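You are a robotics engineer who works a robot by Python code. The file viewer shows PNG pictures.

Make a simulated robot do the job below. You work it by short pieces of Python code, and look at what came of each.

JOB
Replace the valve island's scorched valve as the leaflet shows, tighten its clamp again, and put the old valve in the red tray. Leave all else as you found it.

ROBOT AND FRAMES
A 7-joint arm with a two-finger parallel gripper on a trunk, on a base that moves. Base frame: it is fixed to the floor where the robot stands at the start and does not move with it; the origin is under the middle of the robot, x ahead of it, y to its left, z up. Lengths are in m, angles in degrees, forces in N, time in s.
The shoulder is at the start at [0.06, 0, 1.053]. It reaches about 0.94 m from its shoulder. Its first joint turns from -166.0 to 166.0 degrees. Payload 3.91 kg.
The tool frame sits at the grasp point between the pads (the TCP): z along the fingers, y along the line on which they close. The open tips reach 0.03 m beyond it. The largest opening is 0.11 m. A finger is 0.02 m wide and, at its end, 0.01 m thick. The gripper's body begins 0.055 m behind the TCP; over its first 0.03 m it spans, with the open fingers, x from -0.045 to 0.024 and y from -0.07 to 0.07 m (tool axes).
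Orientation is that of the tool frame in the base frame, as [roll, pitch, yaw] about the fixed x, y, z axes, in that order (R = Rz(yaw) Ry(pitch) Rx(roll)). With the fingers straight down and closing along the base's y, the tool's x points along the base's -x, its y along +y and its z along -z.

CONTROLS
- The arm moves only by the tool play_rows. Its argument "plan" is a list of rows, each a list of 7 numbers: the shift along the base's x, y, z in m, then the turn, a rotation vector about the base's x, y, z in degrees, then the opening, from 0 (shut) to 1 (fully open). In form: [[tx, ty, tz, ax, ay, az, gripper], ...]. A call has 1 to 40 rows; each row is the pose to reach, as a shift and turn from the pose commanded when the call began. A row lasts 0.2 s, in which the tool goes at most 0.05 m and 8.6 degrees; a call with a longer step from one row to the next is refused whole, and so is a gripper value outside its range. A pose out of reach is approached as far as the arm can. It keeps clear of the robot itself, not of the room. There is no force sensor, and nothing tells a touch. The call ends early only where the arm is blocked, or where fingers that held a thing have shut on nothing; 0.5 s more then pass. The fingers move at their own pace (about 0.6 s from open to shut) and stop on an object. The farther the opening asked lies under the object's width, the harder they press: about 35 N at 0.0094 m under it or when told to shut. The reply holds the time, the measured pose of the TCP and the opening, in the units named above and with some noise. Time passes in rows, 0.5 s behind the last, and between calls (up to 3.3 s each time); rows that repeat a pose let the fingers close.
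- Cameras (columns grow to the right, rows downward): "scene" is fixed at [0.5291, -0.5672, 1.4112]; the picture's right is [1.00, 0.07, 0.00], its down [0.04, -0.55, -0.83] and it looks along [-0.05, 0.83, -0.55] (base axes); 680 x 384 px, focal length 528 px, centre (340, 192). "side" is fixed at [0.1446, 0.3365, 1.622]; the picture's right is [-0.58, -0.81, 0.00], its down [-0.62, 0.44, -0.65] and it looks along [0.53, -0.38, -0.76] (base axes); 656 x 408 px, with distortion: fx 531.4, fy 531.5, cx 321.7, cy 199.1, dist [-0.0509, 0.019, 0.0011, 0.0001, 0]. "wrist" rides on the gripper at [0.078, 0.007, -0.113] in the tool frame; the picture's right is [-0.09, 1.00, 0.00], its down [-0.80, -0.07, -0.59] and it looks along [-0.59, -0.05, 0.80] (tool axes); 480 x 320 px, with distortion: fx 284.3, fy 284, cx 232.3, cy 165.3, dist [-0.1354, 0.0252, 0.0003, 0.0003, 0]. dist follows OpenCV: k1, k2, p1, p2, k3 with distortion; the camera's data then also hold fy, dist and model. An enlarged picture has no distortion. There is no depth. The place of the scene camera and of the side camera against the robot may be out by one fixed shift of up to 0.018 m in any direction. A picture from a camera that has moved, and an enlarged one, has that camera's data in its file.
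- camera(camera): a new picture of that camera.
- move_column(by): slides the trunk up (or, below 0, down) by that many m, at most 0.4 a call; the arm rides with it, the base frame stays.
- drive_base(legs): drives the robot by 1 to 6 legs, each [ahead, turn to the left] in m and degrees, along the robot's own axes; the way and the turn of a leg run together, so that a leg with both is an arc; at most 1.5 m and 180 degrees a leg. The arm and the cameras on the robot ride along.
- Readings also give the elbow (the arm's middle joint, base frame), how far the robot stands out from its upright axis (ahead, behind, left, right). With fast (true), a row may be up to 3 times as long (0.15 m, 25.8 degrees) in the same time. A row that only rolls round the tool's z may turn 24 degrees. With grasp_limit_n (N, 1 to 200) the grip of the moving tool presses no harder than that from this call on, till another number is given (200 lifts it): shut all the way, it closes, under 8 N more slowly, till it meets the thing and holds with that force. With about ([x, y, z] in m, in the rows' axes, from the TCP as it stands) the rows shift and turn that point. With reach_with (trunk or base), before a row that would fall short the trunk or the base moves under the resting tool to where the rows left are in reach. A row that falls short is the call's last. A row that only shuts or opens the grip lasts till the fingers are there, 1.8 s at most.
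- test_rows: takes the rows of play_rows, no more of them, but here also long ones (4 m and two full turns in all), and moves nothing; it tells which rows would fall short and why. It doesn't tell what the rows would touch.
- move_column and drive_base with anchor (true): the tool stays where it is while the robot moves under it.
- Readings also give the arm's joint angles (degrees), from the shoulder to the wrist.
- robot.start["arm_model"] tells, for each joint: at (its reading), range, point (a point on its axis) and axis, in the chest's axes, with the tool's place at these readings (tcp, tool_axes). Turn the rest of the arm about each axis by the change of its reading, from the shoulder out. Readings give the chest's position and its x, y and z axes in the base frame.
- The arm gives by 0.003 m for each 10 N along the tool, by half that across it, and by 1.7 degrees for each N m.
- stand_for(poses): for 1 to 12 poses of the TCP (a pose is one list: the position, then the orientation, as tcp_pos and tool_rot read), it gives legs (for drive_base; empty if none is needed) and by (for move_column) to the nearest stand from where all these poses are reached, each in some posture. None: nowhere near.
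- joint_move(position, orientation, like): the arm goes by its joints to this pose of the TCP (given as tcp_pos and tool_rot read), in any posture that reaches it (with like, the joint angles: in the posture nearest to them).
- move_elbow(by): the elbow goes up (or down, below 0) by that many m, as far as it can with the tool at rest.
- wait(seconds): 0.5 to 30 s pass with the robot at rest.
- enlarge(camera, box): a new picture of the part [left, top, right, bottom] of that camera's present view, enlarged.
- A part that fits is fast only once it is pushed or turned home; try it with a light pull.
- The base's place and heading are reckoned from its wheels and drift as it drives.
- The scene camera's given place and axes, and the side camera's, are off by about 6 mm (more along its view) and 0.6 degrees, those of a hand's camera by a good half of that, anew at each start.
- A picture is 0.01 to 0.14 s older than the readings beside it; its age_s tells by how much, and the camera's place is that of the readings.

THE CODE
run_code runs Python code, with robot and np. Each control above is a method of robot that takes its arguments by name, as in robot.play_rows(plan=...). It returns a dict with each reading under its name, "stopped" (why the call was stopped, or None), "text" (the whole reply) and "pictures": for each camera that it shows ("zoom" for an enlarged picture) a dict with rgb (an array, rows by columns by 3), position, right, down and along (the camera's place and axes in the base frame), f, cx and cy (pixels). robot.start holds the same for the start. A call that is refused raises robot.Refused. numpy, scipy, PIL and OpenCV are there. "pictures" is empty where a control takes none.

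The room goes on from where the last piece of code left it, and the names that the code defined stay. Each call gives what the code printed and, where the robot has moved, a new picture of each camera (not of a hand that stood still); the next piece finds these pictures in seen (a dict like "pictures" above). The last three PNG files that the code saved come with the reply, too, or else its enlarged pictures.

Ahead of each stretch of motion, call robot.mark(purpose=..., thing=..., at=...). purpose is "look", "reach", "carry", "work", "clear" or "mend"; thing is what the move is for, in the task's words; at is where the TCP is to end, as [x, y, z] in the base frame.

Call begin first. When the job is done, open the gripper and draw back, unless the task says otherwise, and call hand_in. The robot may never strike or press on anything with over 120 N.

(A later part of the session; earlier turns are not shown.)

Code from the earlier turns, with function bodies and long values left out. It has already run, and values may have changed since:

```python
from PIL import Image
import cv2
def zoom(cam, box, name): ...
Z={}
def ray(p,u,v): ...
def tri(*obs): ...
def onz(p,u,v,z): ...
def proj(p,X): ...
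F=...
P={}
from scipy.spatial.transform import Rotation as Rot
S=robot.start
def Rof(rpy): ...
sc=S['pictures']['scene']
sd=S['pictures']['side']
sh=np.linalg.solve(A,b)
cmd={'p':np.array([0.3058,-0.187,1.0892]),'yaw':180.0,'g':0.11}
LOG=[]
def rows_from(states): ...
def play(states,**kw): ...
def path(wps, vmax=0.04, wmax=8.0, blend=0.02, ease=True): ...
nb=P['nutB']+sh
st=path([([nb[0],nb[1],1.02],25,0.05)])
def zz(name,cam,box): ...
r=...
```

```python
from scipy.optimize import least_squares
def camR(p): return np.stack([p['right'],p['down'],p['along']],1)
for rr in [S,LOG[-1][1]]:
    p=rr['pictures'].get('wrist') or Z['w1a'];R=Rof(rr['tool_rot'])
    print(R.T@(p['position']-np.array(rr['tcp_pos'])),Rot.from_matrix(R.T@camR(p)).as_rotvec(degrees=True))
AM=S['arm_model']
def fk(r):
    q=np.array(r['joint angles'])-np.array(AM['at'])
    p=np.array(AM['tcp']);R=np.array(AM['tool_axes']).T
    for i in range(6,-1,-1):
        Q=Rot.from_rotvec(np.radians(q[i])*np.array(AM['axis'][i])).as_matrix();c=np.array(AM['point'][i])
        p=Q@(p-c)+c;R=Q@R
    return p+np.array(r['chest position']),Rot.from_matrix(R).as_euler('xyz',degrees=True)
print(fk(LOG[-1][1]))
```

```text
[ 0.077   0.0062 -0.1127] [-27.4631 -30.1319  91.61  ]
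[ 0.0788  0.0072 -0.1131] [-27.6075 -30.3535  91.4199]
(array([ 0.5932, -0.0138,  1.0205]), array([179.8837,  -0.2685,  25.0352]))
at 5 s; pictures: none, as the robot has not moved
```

```python
EX=[]
def addex(rr,p):
    pf,rf=fk(rr)
    for t,R in [(np.array(rr['tcp_pos']),Rof(rr['tool_rot'])),(pf,Rof(rf))]:
        EX.append(np.r_[R.T@(p['position']-t),Rot.from_matrix(R.T@camR(p)).as_rotvec()])
addex(S,S['pictures']['wrist']);addex(LOG[-1][1],Z['w1a'])
print(np.array(EX))
def toolpose(p):
    e=np.mean(EX,0);R=Rot.from_matrix(camR(p)).as_matrix()@Rot.from_rotvec(e[3:]).as_matrix().T
    return p['position']-R@e[:3],R
for n,p in Z.items():
    if 'cam' not in p: p['cam']={0.5291:'scene',0.1446:'side'}.get(round(float(p['position'][0]),4),'wrist')
OBS={k:list(v) for k,v in F.items() if k not in('blockB','g_bot','barB_corner')}
def ob(n,**kw):
    s=0.5 if Z[n]['cam']=='wrist' and n not in('w0','f0w') else 1
    for k,(u,v) in kw.items(): OBS.setdefault(k,[]).append((n,u*s,v*s))
ob('w0',gc=(409,122),gb=(430,142.5),bc=(317,145.5),bb=(271,76),v2c=(409.5,287.5),v1b=(448,297))
ob('w1a',nutB=(532,413),v4b=(132,72),v4c=(116,540))
ob('w1b',v2b=(127,92),v3b=(510,136),v2c=(165,532),v3c=(520,567))
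ob('w1c',gb=(317,177),gc=(485,413))
# finger tip corners: (picture, wrist picture of same stop, tool point, pixel, sigma m)
FO=[('f0c','w0',(-.01,-.065,.03),(381,285),.0015),('f0c','w0',(.01,-.065,.03),(296,280),.0015),
('f0s','w0',(-.01,.065,.03),(165,315),.0015),('f0s','w0',(.01,.065,.03),(232,368),.0015),('f0s','w0',(.01,-.055,.03),(519,155),.0007),
('f0w','w0',(-.01,-.055,.03),(81.5,172),.0005),('f0w','w0',(.01,-.055,.03),(68,131),.0005),('f0w','w0',(-.01,.055,.03),(357,151),.0005),('f0w','w0',(.01,.055,.03),(362,109),.0005),
('w1a','w1a',(.01,-.0253,.03),(129,251),.0005),('w1a','w1a',(.01,.0253,.03),(388.5,231),.0005),
('f1c','w1a',(-.01,-.0253,.03),(240,135),.0005),('f1c','w1a',(.01,-.0253,.03),(302,120),.0005),
('f1s','w1a',(-.01,.0253,.03),(430,138),.0005),('f1s','w1a',(.01,.0253,.03),(367,113),.0005)]
CAL={}
def corr(p,cal=None):
    cal=cal or CAL
    c=cal[p['cam']];q=dict(p);Rc=Rot.from_matrix(camR(p)).as_matrix()
    R=Rc@Rot.from_rotvec(c[3:]).as_matrix()
    q['position']=p['position']+Rc@c[:3]+(cal['shift'] if p['cam']!='wrist' else 0)
    q['right'],q['down'],q['along']=R.T
    return q
def perr(q,X,u,v):
    d=(X-q['position'])@q['along']
    return (proj(q,X)[0]-[u,v])*d/q['f']
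def BA(verbose=True):
    keys=list(OBS)
    def unpack(x): return {'scene':x[0:6],'side':x[6:12],'wrist':x[12:18],'shift':x[18:21],'tip':x[21:23]},dict(zip(keys,x[23:].reshape(-1,3)))
    names=set(n for k in keys for n,_,_ in OBS[k])|set(f[0] for f in FO)
    def res(x,show=False):
        cal,pts=unpack(x);Q={n:corr(Z[n],cal) for n in names};out=[]
        for k in keys:
            for n,u,v in OBS[k]:
                e=perr(Q[n],pts[k],u,v);out+=list(e/(0.0003 if n!='w0' else 0.0006))
                if show and np.linalg.norm(e)>0.0005: print('  res',k,n,e*1000)
        for n,w,loc,uv,s in FO:
            t,R=toolpose(Z[w]);loc=np.array(loc)+[np.sign(loc[0])*cal['tip'][0],0,cal['tip'][1]]
            e=perr(Q[n],R@loc+t,*uv);out+=list(e/s)
            if show and np.linalg.norm(e)>s: print('  fres',n,loc,e*1000)
        for c in['scene','side']: out+=list(cal[c][:3]/[.004,.004,.008])+list(cal[c][3:]/np.radians(.5))
        out+=list(cal['wrist'][:3]/[.0025,.0025,.004])+list(cal['wrist'][3:]/np.radians(.3))+list(cal['shift']/.012)+list(cal['tip']/.001)
        for grp in [['v1c','v2c','v3c','v4c'],['v1b','v2b','v3b','v4b'],['nutA','nutB'],['gc','bc'],['gb','bb']]:
            zs=np.array([pts[k][2] for k in grp]);out+=list((zs-zs.mean())/.0002)
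        return np.array(out)
    x0=np.r_[np.zeros(18),sh,0,0,np.concatenate([(P[k]+sh) if k in P else tri(*[(corr(Z[n]),u,v) for n,u,v in OBS[k]])[0] for k in keys])]
    s=least_squares(res,x0,x_scale=0.001)
    cal,pts=unpack(s.x);CAL.update(cal);res(s.x,verbose)
    sd_=np.sqrt(np.diag(np.linalg.inv(s.jac.T@s.jac)))[23:].reshape(-1,3)
    print('cost',s.cost,len(s.fun));
    for c in cal: print(c,cal[c])
    for k,e in zip(keys,sd_): print(k,pts[k],np.round(e*1000,2))
    return pts
W=BA()
t,R=toolpose(Z['w1a']);print(t,Rot.from_matrix(R).as_euler('xyz',degrees=True))
```

```text
[[ 0.077   0.0062 -0.1127 -0.4793 -0.5259  1.5989]
 [ 0.0767  0.0068 -0.1123 -0.4798 -0.5254  1.5978]
 [ 0.0788  0.0072 -0.1131 -0.4818 -0.5298  1.5956]
 [ 0.0795  0.0074 -0.1131 -0.4824 -0.5284  1.5967]]
  res v2c w0 [0.8867 0.2266]
  res gc w0 [0.278  0.4184]
  fres f0c [-0.0095 -0.065   0.0299] [-1.4253  1.2263]
  fres f0c [ 0.0095 -0.065   0.0299] [-0.8263  1.4378]
  fres f0w [-0.0095 -0.055   0.0299] [0.7524 0.3781]
  fres f0w [ 0.0095 -0.055   0.0299] [0.5611 0.2109]
  fres f0w [-0.0095  0.055   0.0299] [-0.599   0.6365]
  fres w1a [ 0.0095 -0.0253  0.0299] [ 0.8965 -0.1461]
  fres w1a [0.0095 0.0253 0.0299] [-0.7943 -0.1536]
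  fres f1s [-0.0095  0.0253  0.0299] [-1.1145 -0.4133]
  fres f1s [0.0095 0.0253 0.0299] [-0.7282 -0.3107]
cost 23.524374152251962 153
scene [-0.0003  0.     -0.001   0.0056  0.0088 -0.0003]
side [-0.0012  0.001   0.0005  0.0032 -0.0053  0.0002]
wrist [ 0.0009 -0.0005 -0.0008 -0.0062  0.0042 -0.0004]
shift [-0.0014  0.0103 -0.006 ]
tip [-0.0005 -0.0001]
nutA [0.5352 0.233  0.9553] [0.61 0.52 1.04]
nutB [ 0.5963 -0.014   0.9554] [0.26 0.27 1.02]
v1c [0.5221 0.1755 0.9486] [0.51 0.46 1.02]
v2c [0.5339 0.1272 0.9485] [0.41 0.36 1.02]
v3c [0.5458 0.0791 0.9486] [0.34 0.32 1.02]
v4c [0.5576 0.0308 0.9486] [0.28 0.28 1.01]
v1b [0.5742 0.1887 0.9266] [0.53 0.45 1.04]
v2b [0.586  0.1402 0.9267] [0.41 0.41 1.03]
v3b [0.5981 0.0919 0.9267] [0.35 0.35 1.03]
v4b [0.6098 0.0436 0.9268] [0.3  0.31 1.03]
gc [0.4157 0.1033 0.9083] [0.45 0.37 1.04]
gb [0.4481 0.1464 0.8864] [0.49 0.4  1.05]
bc [0.4287 0.0477 0.9084] [0.39 0.37 1.05]
bb [0.385  0.016  0.8863] [0.39 0.4  1.06]
[ 0.5946 -0.0138  1.0209] [179.8749  -0.1735  25.0515]
at 5 s; pictures: none, as the robot has not moved
```

```python
def circ(c,r,n=60):
    a=np.linspace(0,2*np.pi,n);return np.array(c)+np.stack([r*np.cos(a),r*np.sin(a),0*a],1)
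def overlay(n,curves,out,s=2,crop=None):
    p=corr(Z[n]);im=cv2.resize(Z[n]['rgb'],None,fx=s,fy=s,interpolation=cv2.INTER_CUBIC).copy()
    cols=[(255,0,0),(0,255,0),(0,255,255),(255,0,255),(255,128,0)]
    for i,c in enumerate(curves):
        uv=proj(p,c)*s
        if len(uv)==1: cv2.drawMarker(im,tuple(np.round(uv[0]).astype(int)),cols[i%5],cv2.MARKER_CROSS,12,1)
        else: cv2.polylines(im,[np.round(uv*16).astype(np.int32)],False,cols[i%5],1,cv2.LINE_AA,4)
    if crop: im=im[crop[1]*s:crop[3]*s,crop[0]*s:crop[2]*s]
    Image.fromarray(im).save(out)
dz=lambda z:np.array([0,0,z])
c=W['nutB']
cv=[circ(c,.014),circ(c-dz(.014),.014),circ(c-dz(.022),.009),circ(c,.0045)]
overlay('c1',cv,'a.png',3,[230,60,480,300]);overlay('s2',cv,'b.png',3,[300,20,520,260]);overlay('w1a',cv+[circ(c-dz(.008),.0035)],'c.png',3,[150,80,400,300])
```

```text
at 5 s; pictures: a.png, b.png, c.png
```

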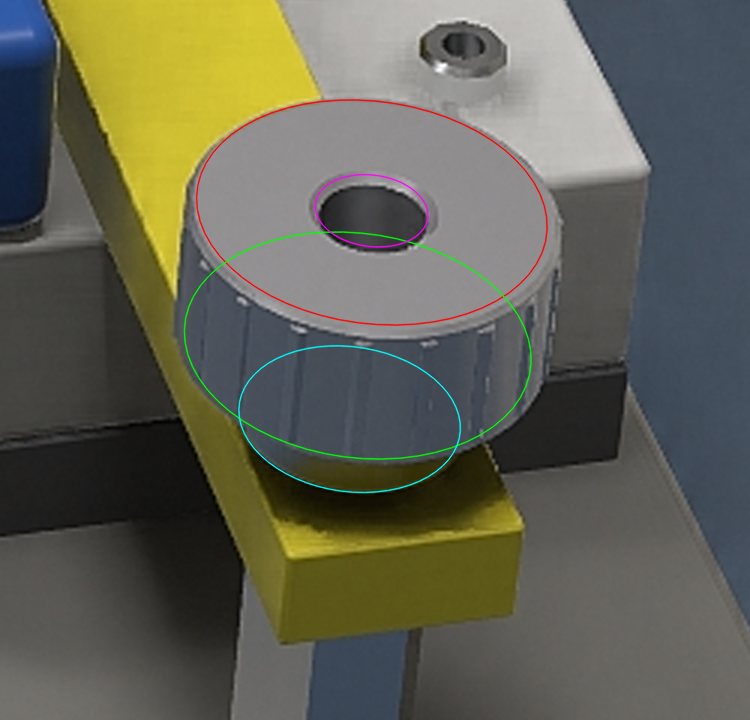

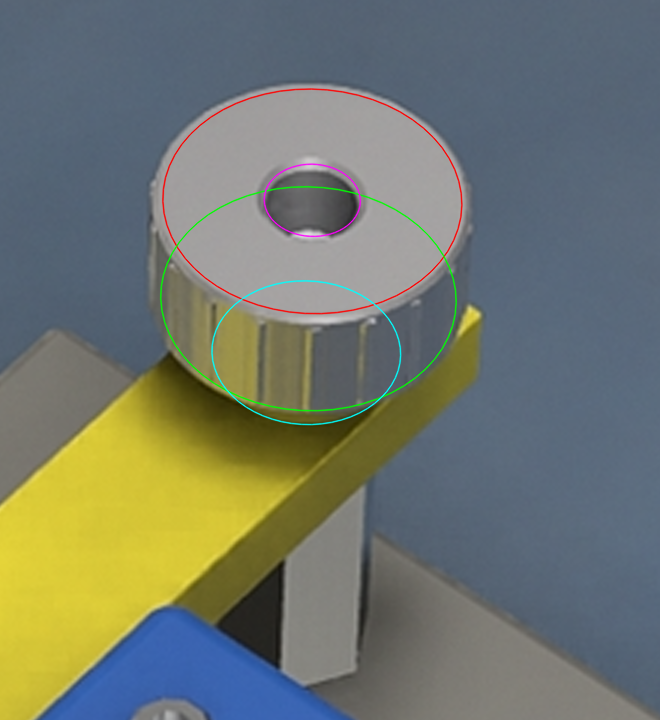

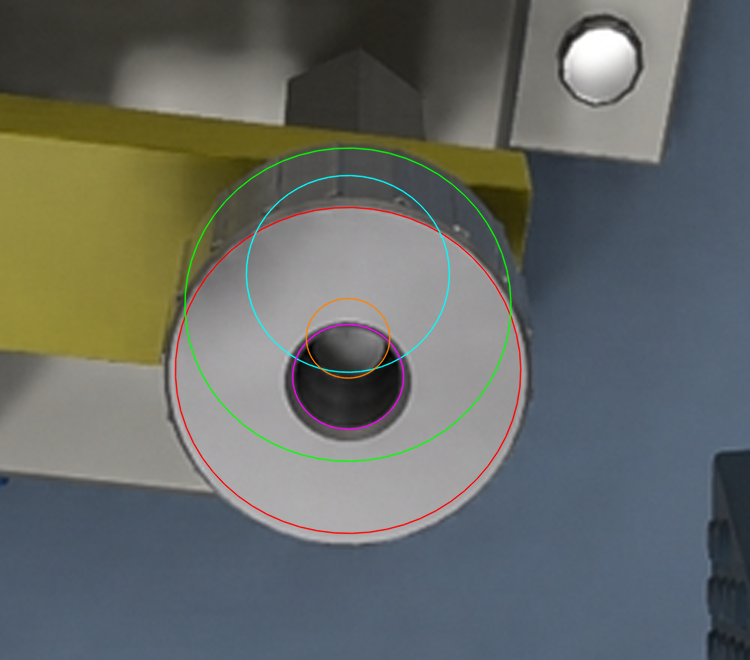

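```python
gB=np.array([0.5958,-0.0141,0.9685])
robot.mark(purpose='reach',thing='clamp nut at the V4 end',at=gB.tolist())
st=path([(gB,10,0.044)],vmax=0.02)+[(gB,10,0.0)]
r=play(st,grasp_limit_n=40)
zz('w2','wrist',[160,90,310,190]);addex(r,Z['w2']);zz('g2c','scene',[355,230,468,300]);zz('g2s','side',[285,165,395,234])
t,R=toolpose(Z['w2']);print(t,Rot.from_matrix(R).as_euler('xyz',degrees=True));print(r['text'])
```

```text
cmd [ 0.5958 -0.0141  0.9685] 10.0 | got [0.5953, -0.0133, 0.9685] [-180.0, 0.3, 10.1] open 0.0285 q [-5.3, 32.5, -9.3, 95.0, 6.3, 53.3, 163.5] t 6.8 stop None
[ 0.5965 -0.0127  0.9683] [-179.9452    0.2284   10.1731]
time: 6.8
tcp_pos: [0.5953, -0.0133, 0.9685]
tool_rot: [-180.0, 0.3, 10.1]
opening: 0.0285
joint angles: [-5.3, 32.5, -9.3, 95.0, 6.3, 53.3, 163.5]
elbow: [0.2947, 0.0132, 1.354]
joints allow a turn about the tool's z of: [50.0, -360.0]
trunk travel left (down, up): [-0.498, 0.112]
robot x, y, heading: [-0.0029, -0.0032, -0.2]
stands out: [0.697, 0.25, 0.258, 0.258]
chest position: [-0.0003, 0.0, 1.053]
chest axes: [[1.0, -0.0001, 0.0], [0.0001, 1.0, 0.0], [0.0, 0.0, 1.0]]
at 7 s; pictures: scene, wrist, side, w2.png, g2c.png, g2s.png
```

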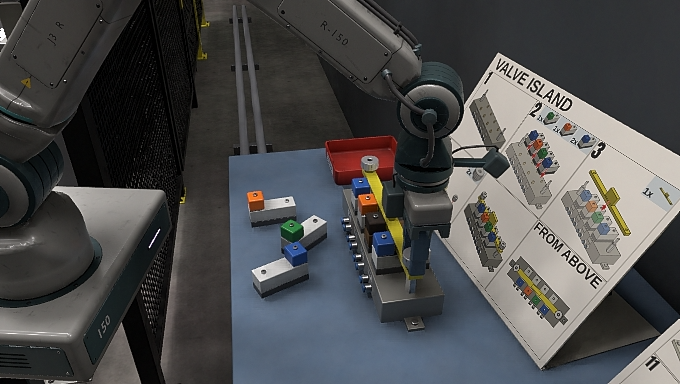

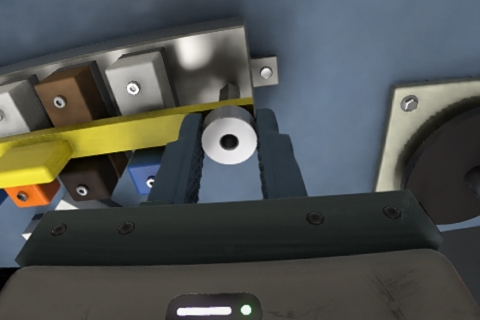

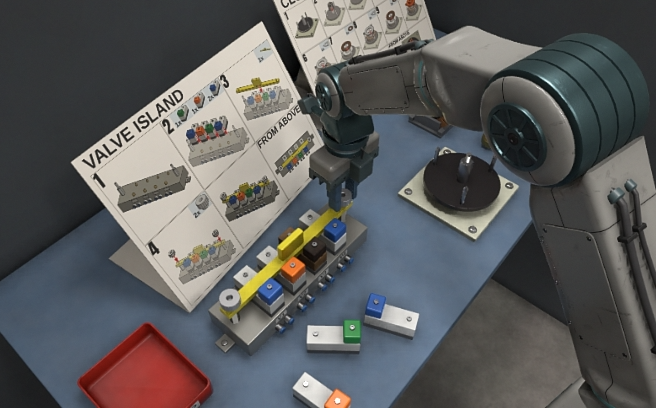

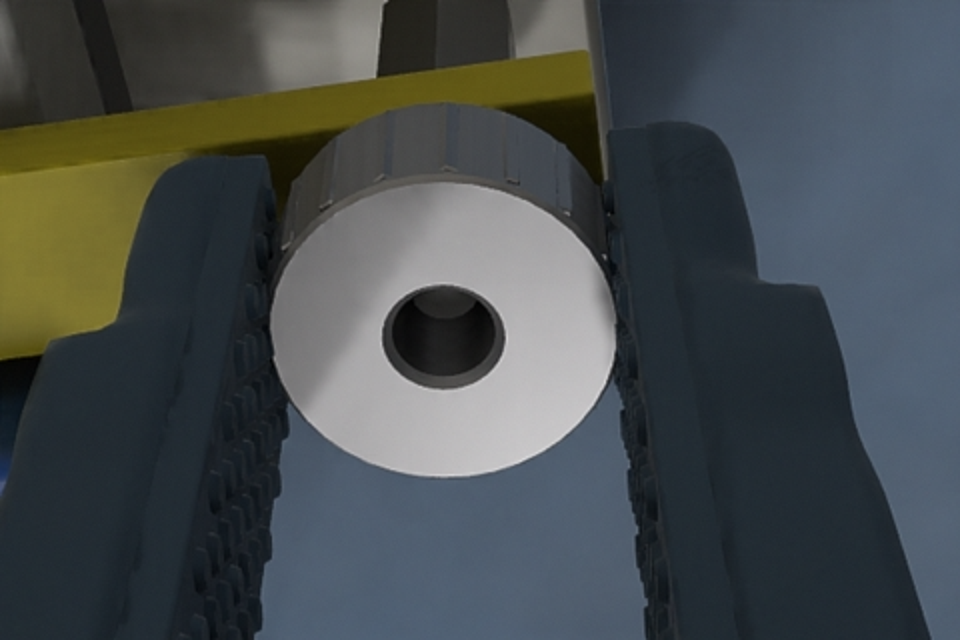

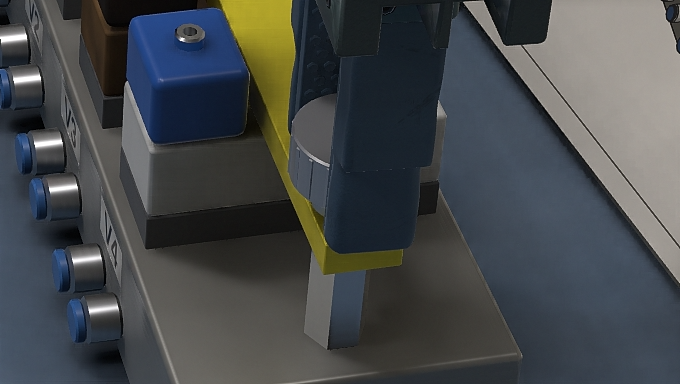

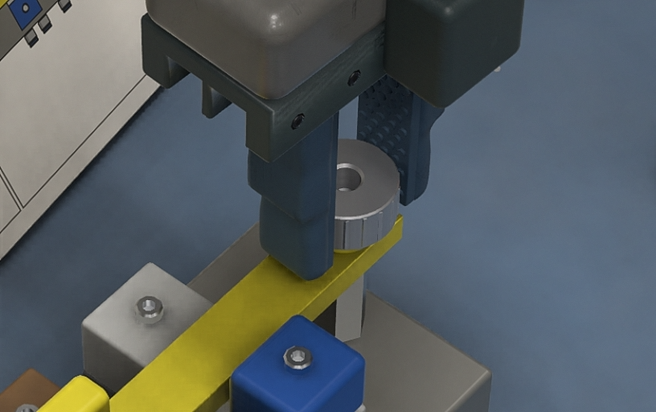

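```python
def toolpose(p):
    e=np.mean(EX,0);R=Rot.from_matrix(camR(p)).as_matrix()@Rot.from_rotvec(e[3:]).as_matrix().T
    return p['position']-R@np.array([0.078,0.007,-0.113]),R
print(np.array(EX))
ob('w2',nutB=(444,336))
FO=[f for f in FO if not(f[0] in('f0c','f0s') and abs(f[2][1])>0.06)]
FO=[(a,b,(l[0],l[1]+np.sign(l[1])*0.0008,l[2]),uv,s) for a,b,l,uv,s in FO]
FO+=[('w2','w2',(.01,-.0155,.03),(133,78),.0005),('w2','w2',(.01,.0155,.03),(304.5,64.5),.0005)]
zz('w2b','wrist',[10,60,205,190]);zz('w2c','wrist',[0,120,165,230])
W=BA()
t,R=toolpose(Z['w2']);print(t,R.T@(W['nutB']-t), R.T@(onz(corr(Z['w2']),222,168,W['nutB'][2])-t))
```

```text
[[ 0.077   0.0062 -0.1127 -0.4793 -0.5259  1.5989]
 [ 0.0767  0.0068 -0.1123 -0.4798 -0.5254  1.5978]
 [ 0.0788  0.0072 -0.1131 -0.4818 -0.5298  1.5956]
 [ 0.0795  0.0074 -0.1131 -0.4824 -0.5284  1.5967]
 [ 0.0799  0.0063 -0.1127 -0.4791 -0.5262  1.5956]
 [ 0.0805  0.0062 -0.1133 -0.4812 -0.525   1.5968]]
  res nutB w1a [-0.676  -0.5037]
  res nutB w2 [0.981  0.5121]
  res v2c w0 [0.878  0.2408]
  res gc w0 [0.266 0.471]
  fres f0w [-0.0094  0.0558  0.0301] [-0.5032  0.405 ]
  fres f1s [-0.0094  0.0261  0.0301] [-0.4929 -0.5761]
cost 23.947493080160278 151
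scene [-0.0003  0.0001 -0.0001  0.0049  0.0086  0.0014]
side [-0.001   0.0007 -0.0004  0.0008 -0.0065  0.0004]
wrist [ 0.001  -0.0002 -0.0021 -0.0054  0.0037 -0.0008]
shift [-0.0013  0.0097 -0.0041]
tip [-0.0006  0.0001]
nutA [0.5354 0.2339 0.9554] [0.64 0.53 1.03]
nutB [ 0.5965 -0.0133  0.9554] [0.23 0.23 1.01]
v1c [0.5221 0.1762 0.9488] [0.53 0.47 1.02]
v2c [0.5339 0.1279 0.9488] [0.43 0.37 1.02]
v3c [0.5457 0.0797 0.9488] [0.35 0.32 1.02]
v4c [0.5576 0.0312 0.9488] [0.28 0.28 1.01]
v1b [0.5743 0.1895 0.9267] [0.55 0.47 1.04]
v2b [0.5861 0.1411 0.9267] [0.43 0.41 1.03]
v3b [0.5982 0.0926 0.9267] [0.36 0.35 1.03]
v4b [0.61   0.0441 0.9268] [0.3  0.3  1.03]
gc [0.4153 0.1039 0.9087] [0.48 0.37 1.05]
gb [0.4479 0.1471 0.8866] [0.51 0.4  1.06]
bc [0.4284 0.0483 0.9087] [0.42 0.38 1.05]
bb [0.3846 0.0166 0.8866] [0.43 0.4  1.06]
[ 0.5971 -0.0123  0.9681] [-0.0007  0.0009  0.0127] [-0.0001 -0.      0.0127]
at 7 s; pictures: w2b.png, w2c.png
```

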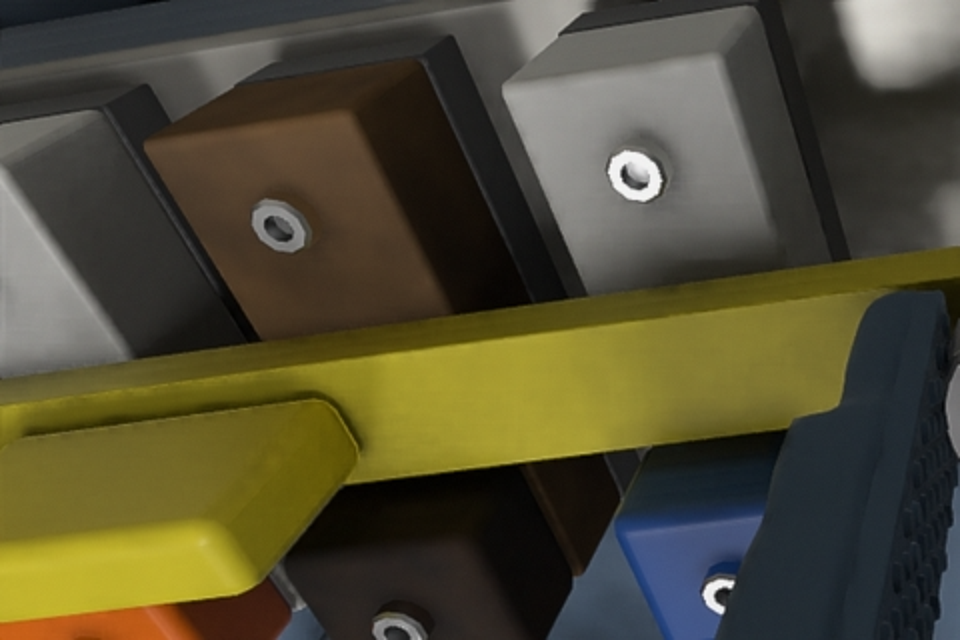

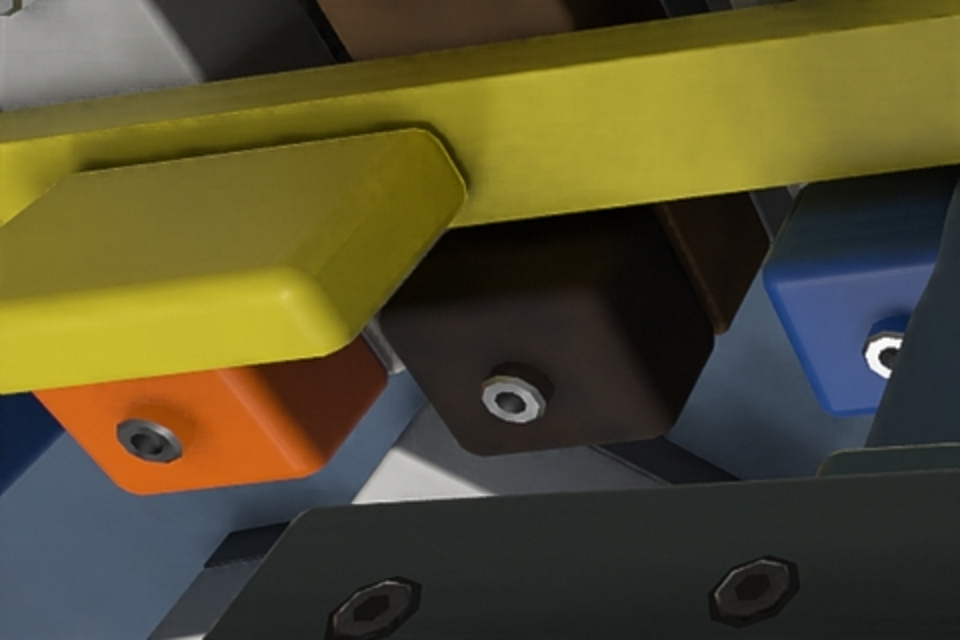

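```python
ob('w2b',v3b=(279,226),v4b=(636,176));ob('w2c',v3c=(513,399),v2c=(149,441))
def roll(yaw,dp=(0,0,0),g=None,step=22.0):
    n=int(np.ceil(abs(yaw-cmd['yaw'])/step));g=cmd['g'] if g is None else g
    return [(cmd['p']+np.array(dp)*i/n,cmd['yaw']+(yaw-cmd['yaw'])*i/n,g) for i in range(1,n+1)]
robot.mark(purpose='work',thing='clamp nut at the V4 end',at=(gB+dz(0.002)).tolist())
try:
    r=play(roll(340,(0,0.0004,0.002)))
except robot.Refused as e:
    print('refused',e)
    r=play(roll(340))
def look(tag,cb=[355,230,468,300],sb=[285,165,395,234]):
    zz('w'+tag,'wrist',[160,90,310,190]);zz('c'+tag,'scene',cb);zz('s'+tag,'side',sb)
    t,R=toolpose(Z['w'+tag]);print('campose',t,Rot.from_matrix(R).as_euler('xyz',degrees=True),'minus cmd',(t-cmd['p'])*1000)
look('_3');addex(r,Z['w_3'])
```

```text
cmd [ 0.5958 -0.0137  0.9705] 340.0 | got [0.5952, -0.0136, 0.9705] [179.9, 0.0, -19.9] open 0.0285 q [42.9, 50.3, 65.3, 95.2, -49.1, 67.7, -125.3] t 10.3 stop None
campose [ 0.5976 -0.0135  0.9694] [-179.914    -0.0839  -19.9442] minus cmd [ 1.7793  0.1894 -1.1035]
at 10 s; pictures: scene, wrist, side, w_3.png, c_3.png, s_3.png
```

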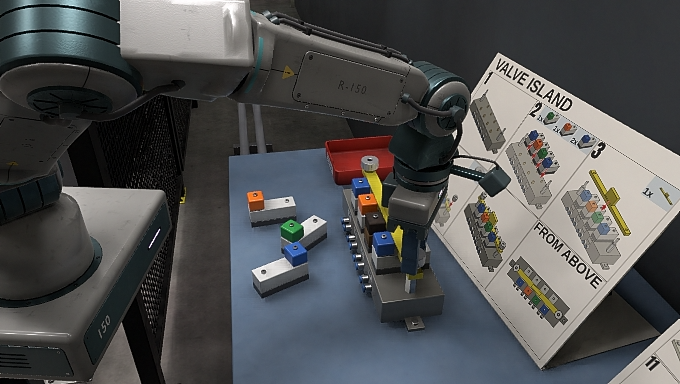

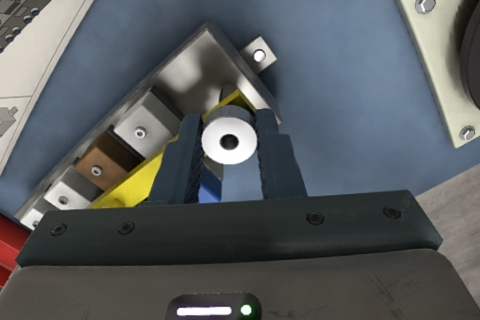

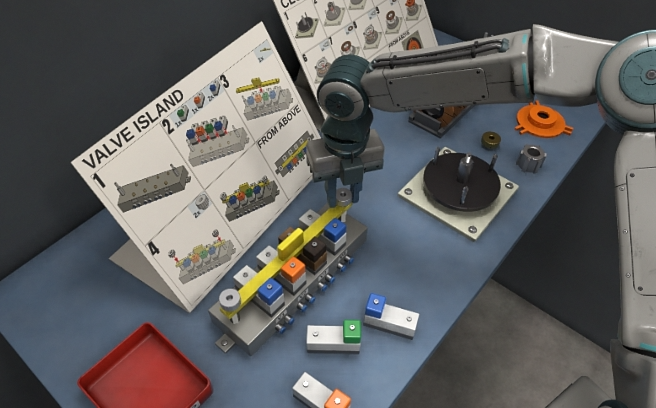

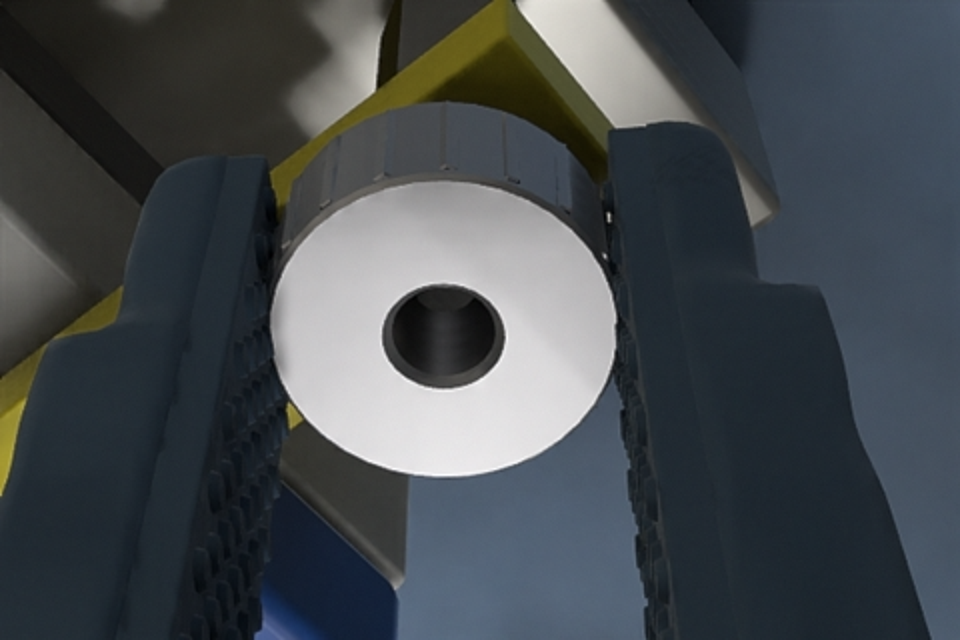

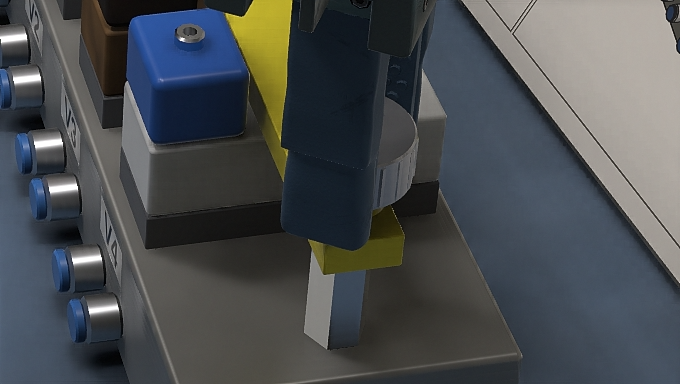

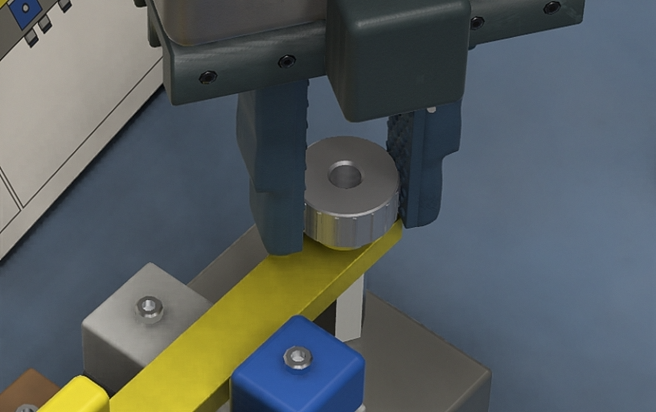

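```python
from scipy.ndimage import map_coordinates, gaussian_filter
def fit_circle(n,c0,rad,free='z',rng=0.003,arcs=None):
    p=corr(Z[n]);g=gaussian_filter(Z[n]['rgb'].astype(float),(0.7,0.7,0))
    def score(c):
        a=np.linspace(0,2*np.pi,120,endpoint=False);d=np.stack([np.cos(a),np.sin(a),0*a],1)
        u1=proj(p,c+d*(rad-0.00025))-.5;u2=proj(p,c+d*(rad+0.00025))-.5
        df=np.stack([map_coordinates(g[...,k],u1.T[::-1],order=1)-map_coordinates(g[...,k],u2.T[::-1],order=1) for k in range(3)],1)
        return np.sqrt(np.linalg.norm(df,axis=1)).mean()
    zs=np.arange(-rng,rng,0.00005);s=[score(np.array(c0)+dz(z)) for z in zs]
    return c0[2]+zs[int(np.argmax(s))]
for n in['c1','g2c','c_3','s2','g2s','s_3']: print(n,fit_circle(n,W['nutB'],0.0146),fit_circle(n,W['nutB'],0.0044))
def crop(n,b,s=5): return cv2.resize(Z[n]['rgb'][b[1]:b[3],b[0]:b[2]],None,fx=s,fy=s,interpolation=cv2.INTER_CUBIC)
Image.fromarray(np.hstack([crop('g2s',[325,125,410,260],6),crop('s_3',[325,125,410,260],6)])).save('a.png')
Image.fromarray(np.hstack([crop('c1',[370,85,430,225],6),crop('c_3',[370,85,430,225],6)])).save('b.png')
for n in['s_3','c_3','w_3']: print(n,np.diff(proj(corr(Z[n]),[W['nutB'],W['nutB']+dz(.001)]),axis=0))
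print(LOG[-1][1]['text'])
```

```text
c1 0.9552361067120188 0.9544361067120187
g2c 0.9552861067120187 0.9534861067120187
c_3 0.9563361067120187 0.9555861067120187
s2 0.9556361067120187 0.9548361067120188
g2s 0.9556861067120187 0.9547861067120187
s_3 0.9568361067120188 0.9558361067120188
s_3 [[ 0.0897 -2.3692]]
c_3 [[ 0.3342 -3.197 ]]
w_3 [[-0.0412  3.1567]]
time: 10.3
tcp_pos: [0.5952, -0.0136, 0.9705]
tool_rot: [179.9, 0.0, -19.9]
opening: 0.0285
joint angles: [42.9, 50.3, 65.3, 95.2, -49.1, 67.7, -125.3]
elbow: [0.305, -0.1833, 1.2848]
joints allow a turn about the tool's z of: [360.0, -60.0]
trunk travel left (down, up): [-0.498, 0.112]
robot x, y, heading: [-0.0029, -0.0032, -0.2]
stands out: [0.693, 0.25, 0.258, 0.265]
chest position: [-0.0002, 0.0002, 1.053]
chest axes: [[1.0, 0.0, -0.0001], [0.0, 1.0, -0.0002], [0.0001, 0.0002, 1.0]]
at 10 s; pictures: a.png, b.png
```

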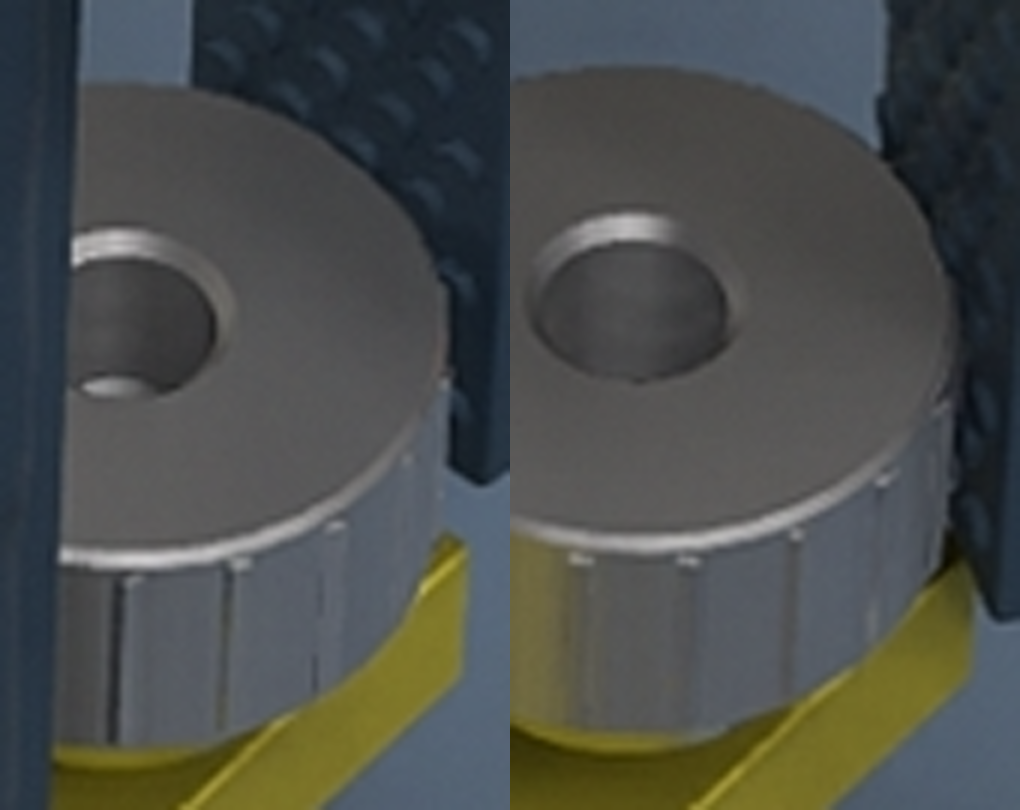

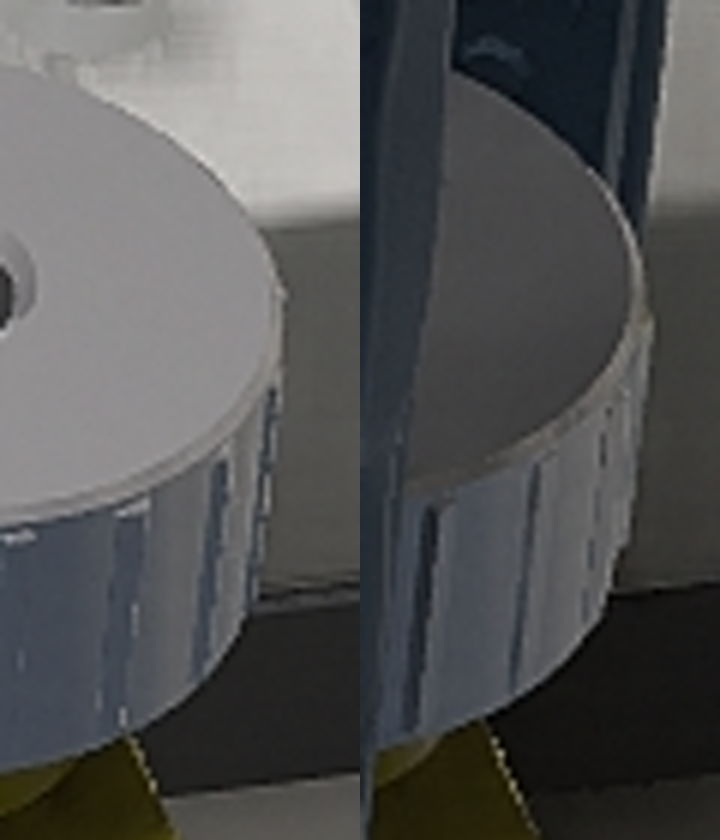

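```python
PITCH=0.00125
axB=np.array([0.5958,-0.0137]);turnB=330
def regrip(ax,z,yaw,op=0.040,step=23.6):
    p=np.r_[ax,z];st=[(p,cmd['yaw'],op)] if np.linalg.norm(p-cmd['p'])>1e-6 else []
    st+=[(p,cmd['yaw'],op)]
    n=int(np.ceil(abs(yaw-cmd['yaw'])/step))
    st+=[(p,cmd['yaw']+(yaw-cmd['yaw'])*i/n,op) for i in range(1,n+1)]
    return st+[(p,yaw,0.0)]
def rewind(ax,z,yaw,op=0.040,step=23.6):
    p0=cmd['p'].copy();p=np.r_[ax,z];st=[(p0,cmd['yaw'],op)]
    n=int(np.ceil(abs(yaw-cmd['yaw'])/step))
    st+=[(p0+(p-p0)*i/n,cmd['yaw']+(yaw-cmd['yaw'])*i/n,op) for i in range(1,n+1)]
    return st+[(p,yaw,0.0)]
r=play(rewind(axB,0.9685+PITCH*turnB/360,10))
r=play(roll(340,(0,0,PITCH*330/360+0.002),step=23.6));turnB+=330
look('_4')
for n in['c_4','s_4']: print(n,fit_circle(n,W['nutB']+dz(.003),0.0146,rng=.004)-W['nutB'][2], 'expected',PITCH*turnB/360)
```

```text
cmd [ 0.5958 -0.0137  0.9696] 10.0 | got [0.5966, -0.0136, 0.9701] [-179.8, 0.0, 9.7] open 0.0285 q [-5.8, 32.5, -10.1, 94.9, 7.0, 53.3, 163.3] t 14.2 stop None
cmd [ 0.5958 -0.0137  0.9728] 340.0 | got [0.5968, -0.0143, 0.9717] [-180.0, -0.1, -20.0] open 0.0285 q [42.6, 49.8, 64.7, 95.0, -48.5, 67.5, -125.6] t 17.5 stop None
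campose [ 0.597  -0.0133  0.9703] [179.8516  -0.0356 -19.8321] minus cmd [ 1.1677  0.4483 -2.4579]
c_4 0.0022999999999999687 expected 0.0022916666666666667
s_4 0.002549999999999941 expected 0.0022916666666666667
at 18 s; pictures: scene, wrist, side, w_4.png, c_4.png, s_4.png
```

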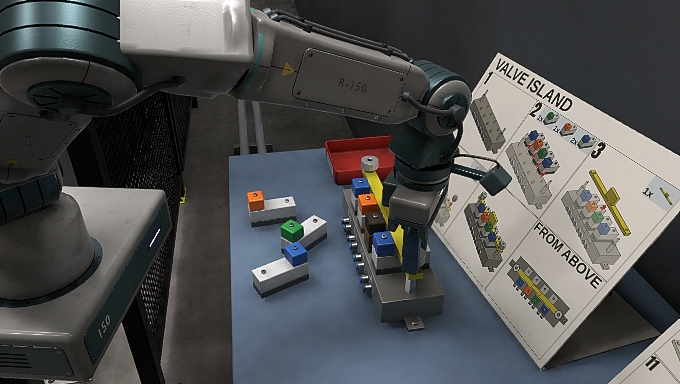

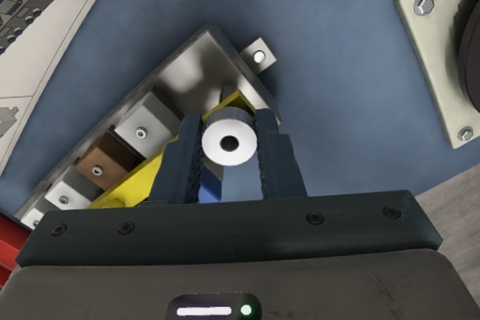

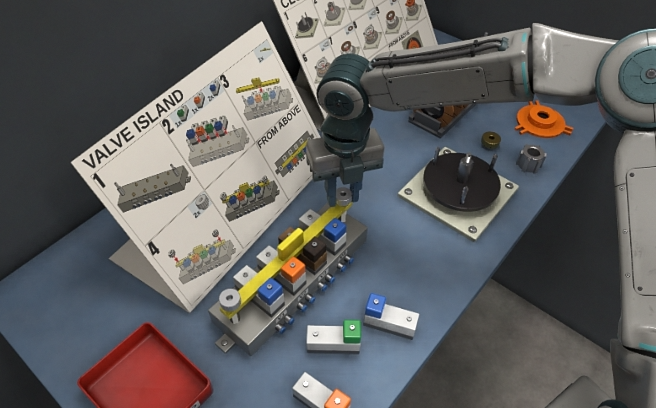

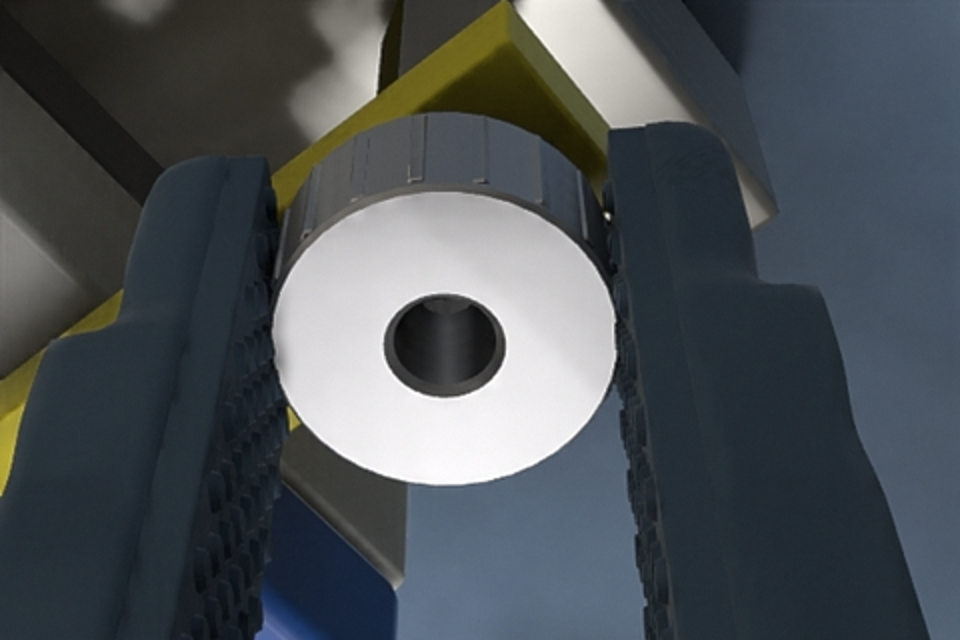

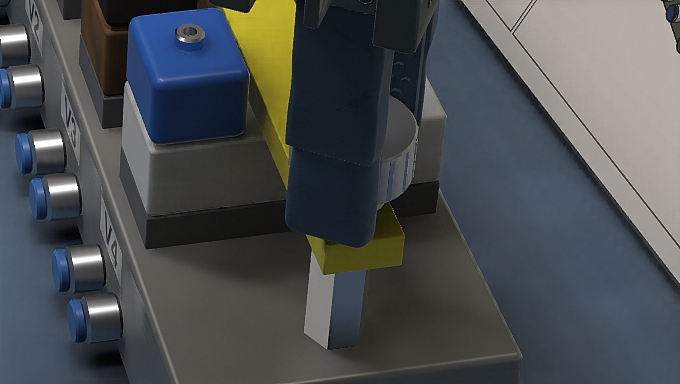

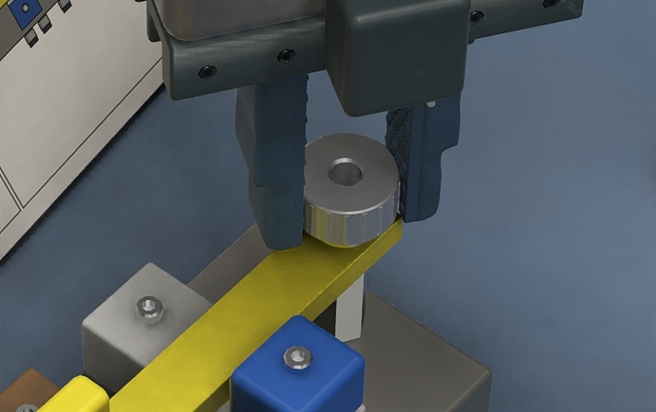

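```python
def nutz(c0,cb,sb,guess):
    zz('ct','scene',cb);zz('st','side',sb)
    return [fit_circle(n,c0+dz(guess+.001),0.0146,rng=.003)-c0[2] for n in['ct','st']]
cbB=[355,230,468,300];sbB=[285,165,395,234]
for i in range(3):
    r=play(rewind(axB,0.9685+PITCH*turnB/360,10))
    if r['stopped']: break
    r=play(roll(340,(0,0,PITCH*330/360+0.002),step=23.6));turnB+=330
    ex=PITCH*turnB/360;h=nutz(W['nutB'],cbB,sbB,ex);print(turnB,'rise',h,'expected',ex)
    if r['stopped'] or abs(np.mean(h)-ex)>0.0007: break
look('_5')
```

```text
cmd [ 0.5958 -0.0137  0.9708] 10.0 | got [0.5957, -0.0122, 0.971] [180.0, 0.1, 10.0] open 0.0286 q [-4.8, 32.2, -8.5, 94.8, 5.6, 53.5, 164.1] t 21.7 stop None
cmd [ 0.5958 -0.0137  0.9739] 340.0 | got [0.5951, -0.0138, 0.9727] [180.0, 0.1, -19.9] open 0.0286 q [43.0, 50.2, 65.6, 94.9, -48.9, 68.3, -125.4] t 25.1 stop None
990 rise [np.float64(0.0033874999999999877), np.float64(0.0037874999999999437)] expected 0.0034375
cmd [ 0.5958 -0.0137  0.9719] 10.0 | got [0.5953, -0.0137, 0.9724] [179.8, 0.1, 10.2] open 0.0287 q [-4.6, 32.1, -8.3, 94.8, 5.3, 53.5, 164.3] t 29.3 stop None
cmd [ 0.5958 -0.0137  0.9751] 340.0 | got [0.5958, -0.0141, 0.9735] [179.8, 0.0, -19.8] open 0.0286 q [43.0, 50.2, 65.8, 94.8, -49.1, 68.6, -125.3] t 32.5 stop None
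1320 rise [np.float64(0.004533333333333389), np.float64(0.004933333333333345)] expected 0.004583333333333333
cmd [ 0.5958 -0.0137  0.9731] 10.0 | got [0.5956, -0.0141, 0.9737] [-179.8, -0.2, 9.8] open 0.0286 q [-5.4, 32.0, -9.5, 94.9, 6.4, 53.6, 163.7] t 36.7 stop None
cmd [ 0.5958 -0.0137  0.9762] 340.0 | got [0.5959, -0.0143, 0.9762] [179.9, 0.0, -19.9] open 0.0286 q [42.8, 49.7, 65.3, 94.6, -48.3, 68.4, -126.0] t 40.0 stop None
1650 rise [np.float64(0.006629166666666686), np.float64(0.008129166666666632)] expected 0.005729166666666666
campose [ 0.5976 -0.0132  0.9751] [179.8635   0.0445 -19.7432] minus cmd [ 1.7761  0.5136 -1.0848]
at 40 s; pictures: scene, wrist, side, w_5.png, c_5.png, s_5.png
```

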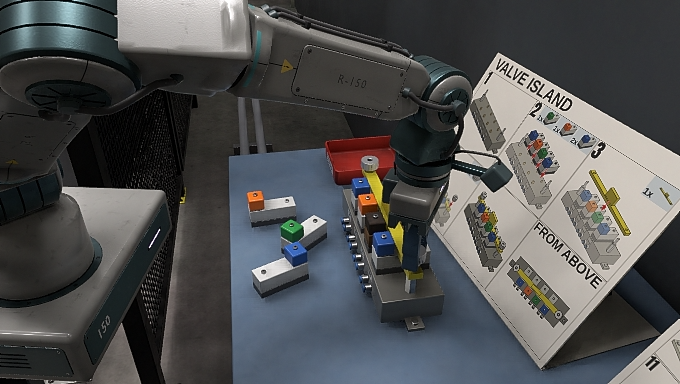

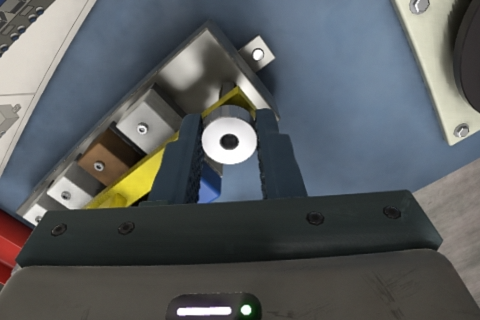

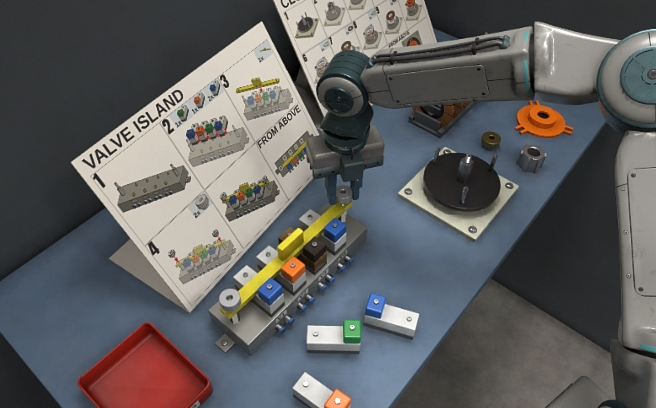

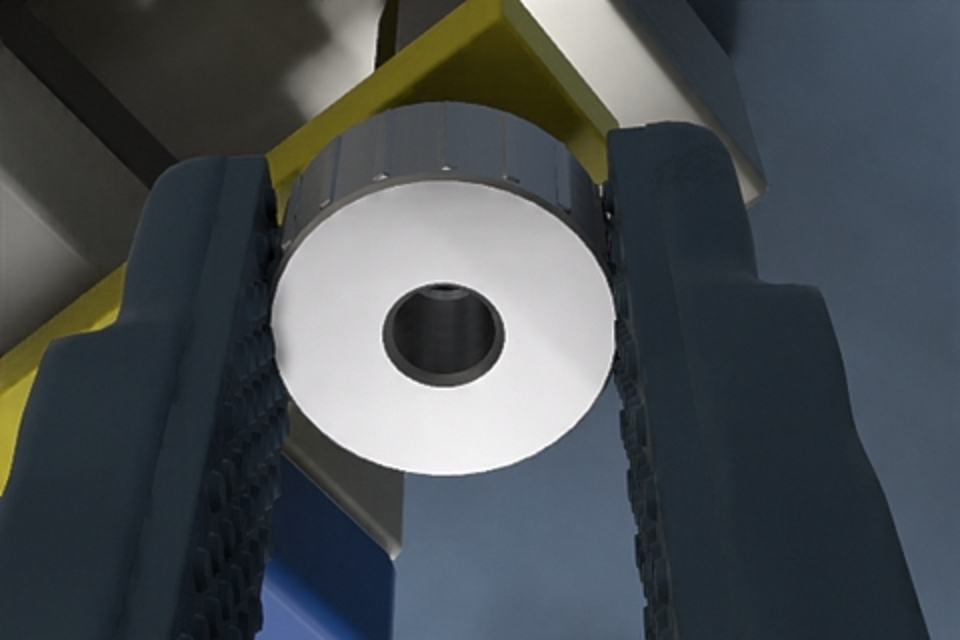

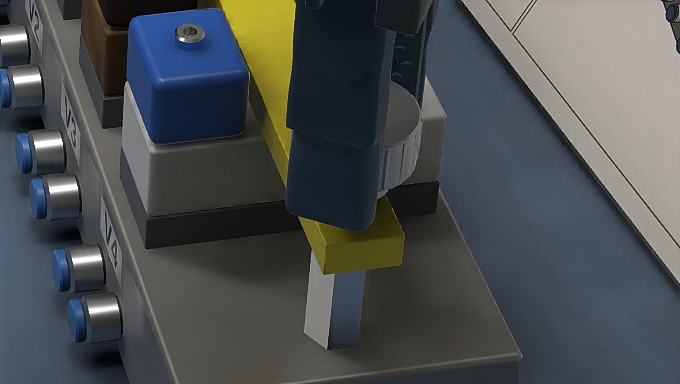

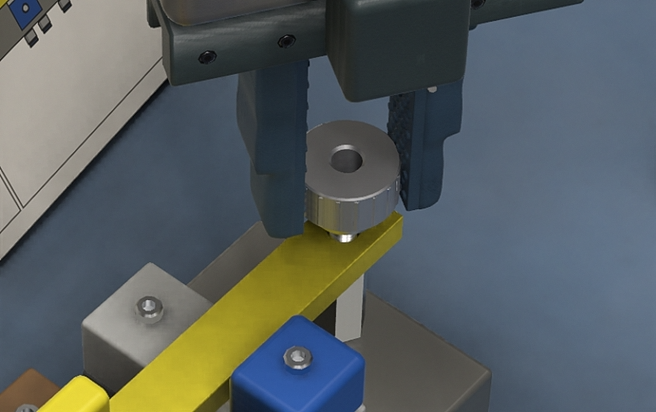

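```python
sd['cam']='side';sc['cam']='scene'
for a,b in [(('s4',324,320),('c4',281,290)),(('s4',589,250),('c5',227,326))]:
    print(tri((corr(Z[a[0]]),*a[1:]),(corr(Z[b[0]]),*b[1:])))
print(tri((corr(Z['w1c']),398/2,17/2),(corr(Z['c4']),553,194)))
print(tri((corr(Z['w1c']),327/2,415/2),(corr(Z['c4']),101,136)))
def topmap(p,z):
    xs=np.arange(0.85,0.2,-0.001);ys=np.arange(0.55,-0.4,-0.001)
    X,Y=np.meshgrid(xs,ys,indexing='ij');uv=proj(corr(p),np.stack([X.ravel(),Y.ravel(),np.full(X.size,z)],1)).astype(np.float32)
    im=cv2.remap(p['rgb'],uv[:,0].reshape(X.shape),uv[:,1].reshape(X.shape),cv2.INTER_LINEAR)
    for x in np.arange(.3,.85,.1): i=int(round((.85-x)*1000));cv2.line(im,(0,i),(950,i),(255,255,0),1);cv2.putText(im,'%.1f'%x,(2,i-2),0,.5,(255,255,0))
    for y in np.arange(-.3,.55,.1): j=int(round((.55-y)*1000));cv2.line(im,(j,0),(j,650),(255,255,0),1);cv2.putText(im,'%.1f'%y,(j+2,12),0,.5,(255,255,0))
    return im
Image.fromarray(topmap(sd,.849)).save('a.png');Image.fromarray(topmap(sc,.849)).save('b.png')
```

```text
(array([0.3961, 0.1023, 0.8492]), [np.float64(0.00018267843847876876), np.float64(0.00018267843847866261)])
(array([0.3654, 0.0215, 0.8511]), [np.float64(4.652066071122518e-05), np.float64(4.65206607111843e-05)])
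(array([0.4669, 0.1483, 0.85  ]), [np.float64(0.00026526009368792495), np.float64(0.00026526009368811794)])
(array([0.3338, 0.1676, 0.8496]), [np.float64(3.9663203309666346e-05), np.float64(3.9663203309774265e-05)])
at 40 s; pictures: a.png, b.png
```

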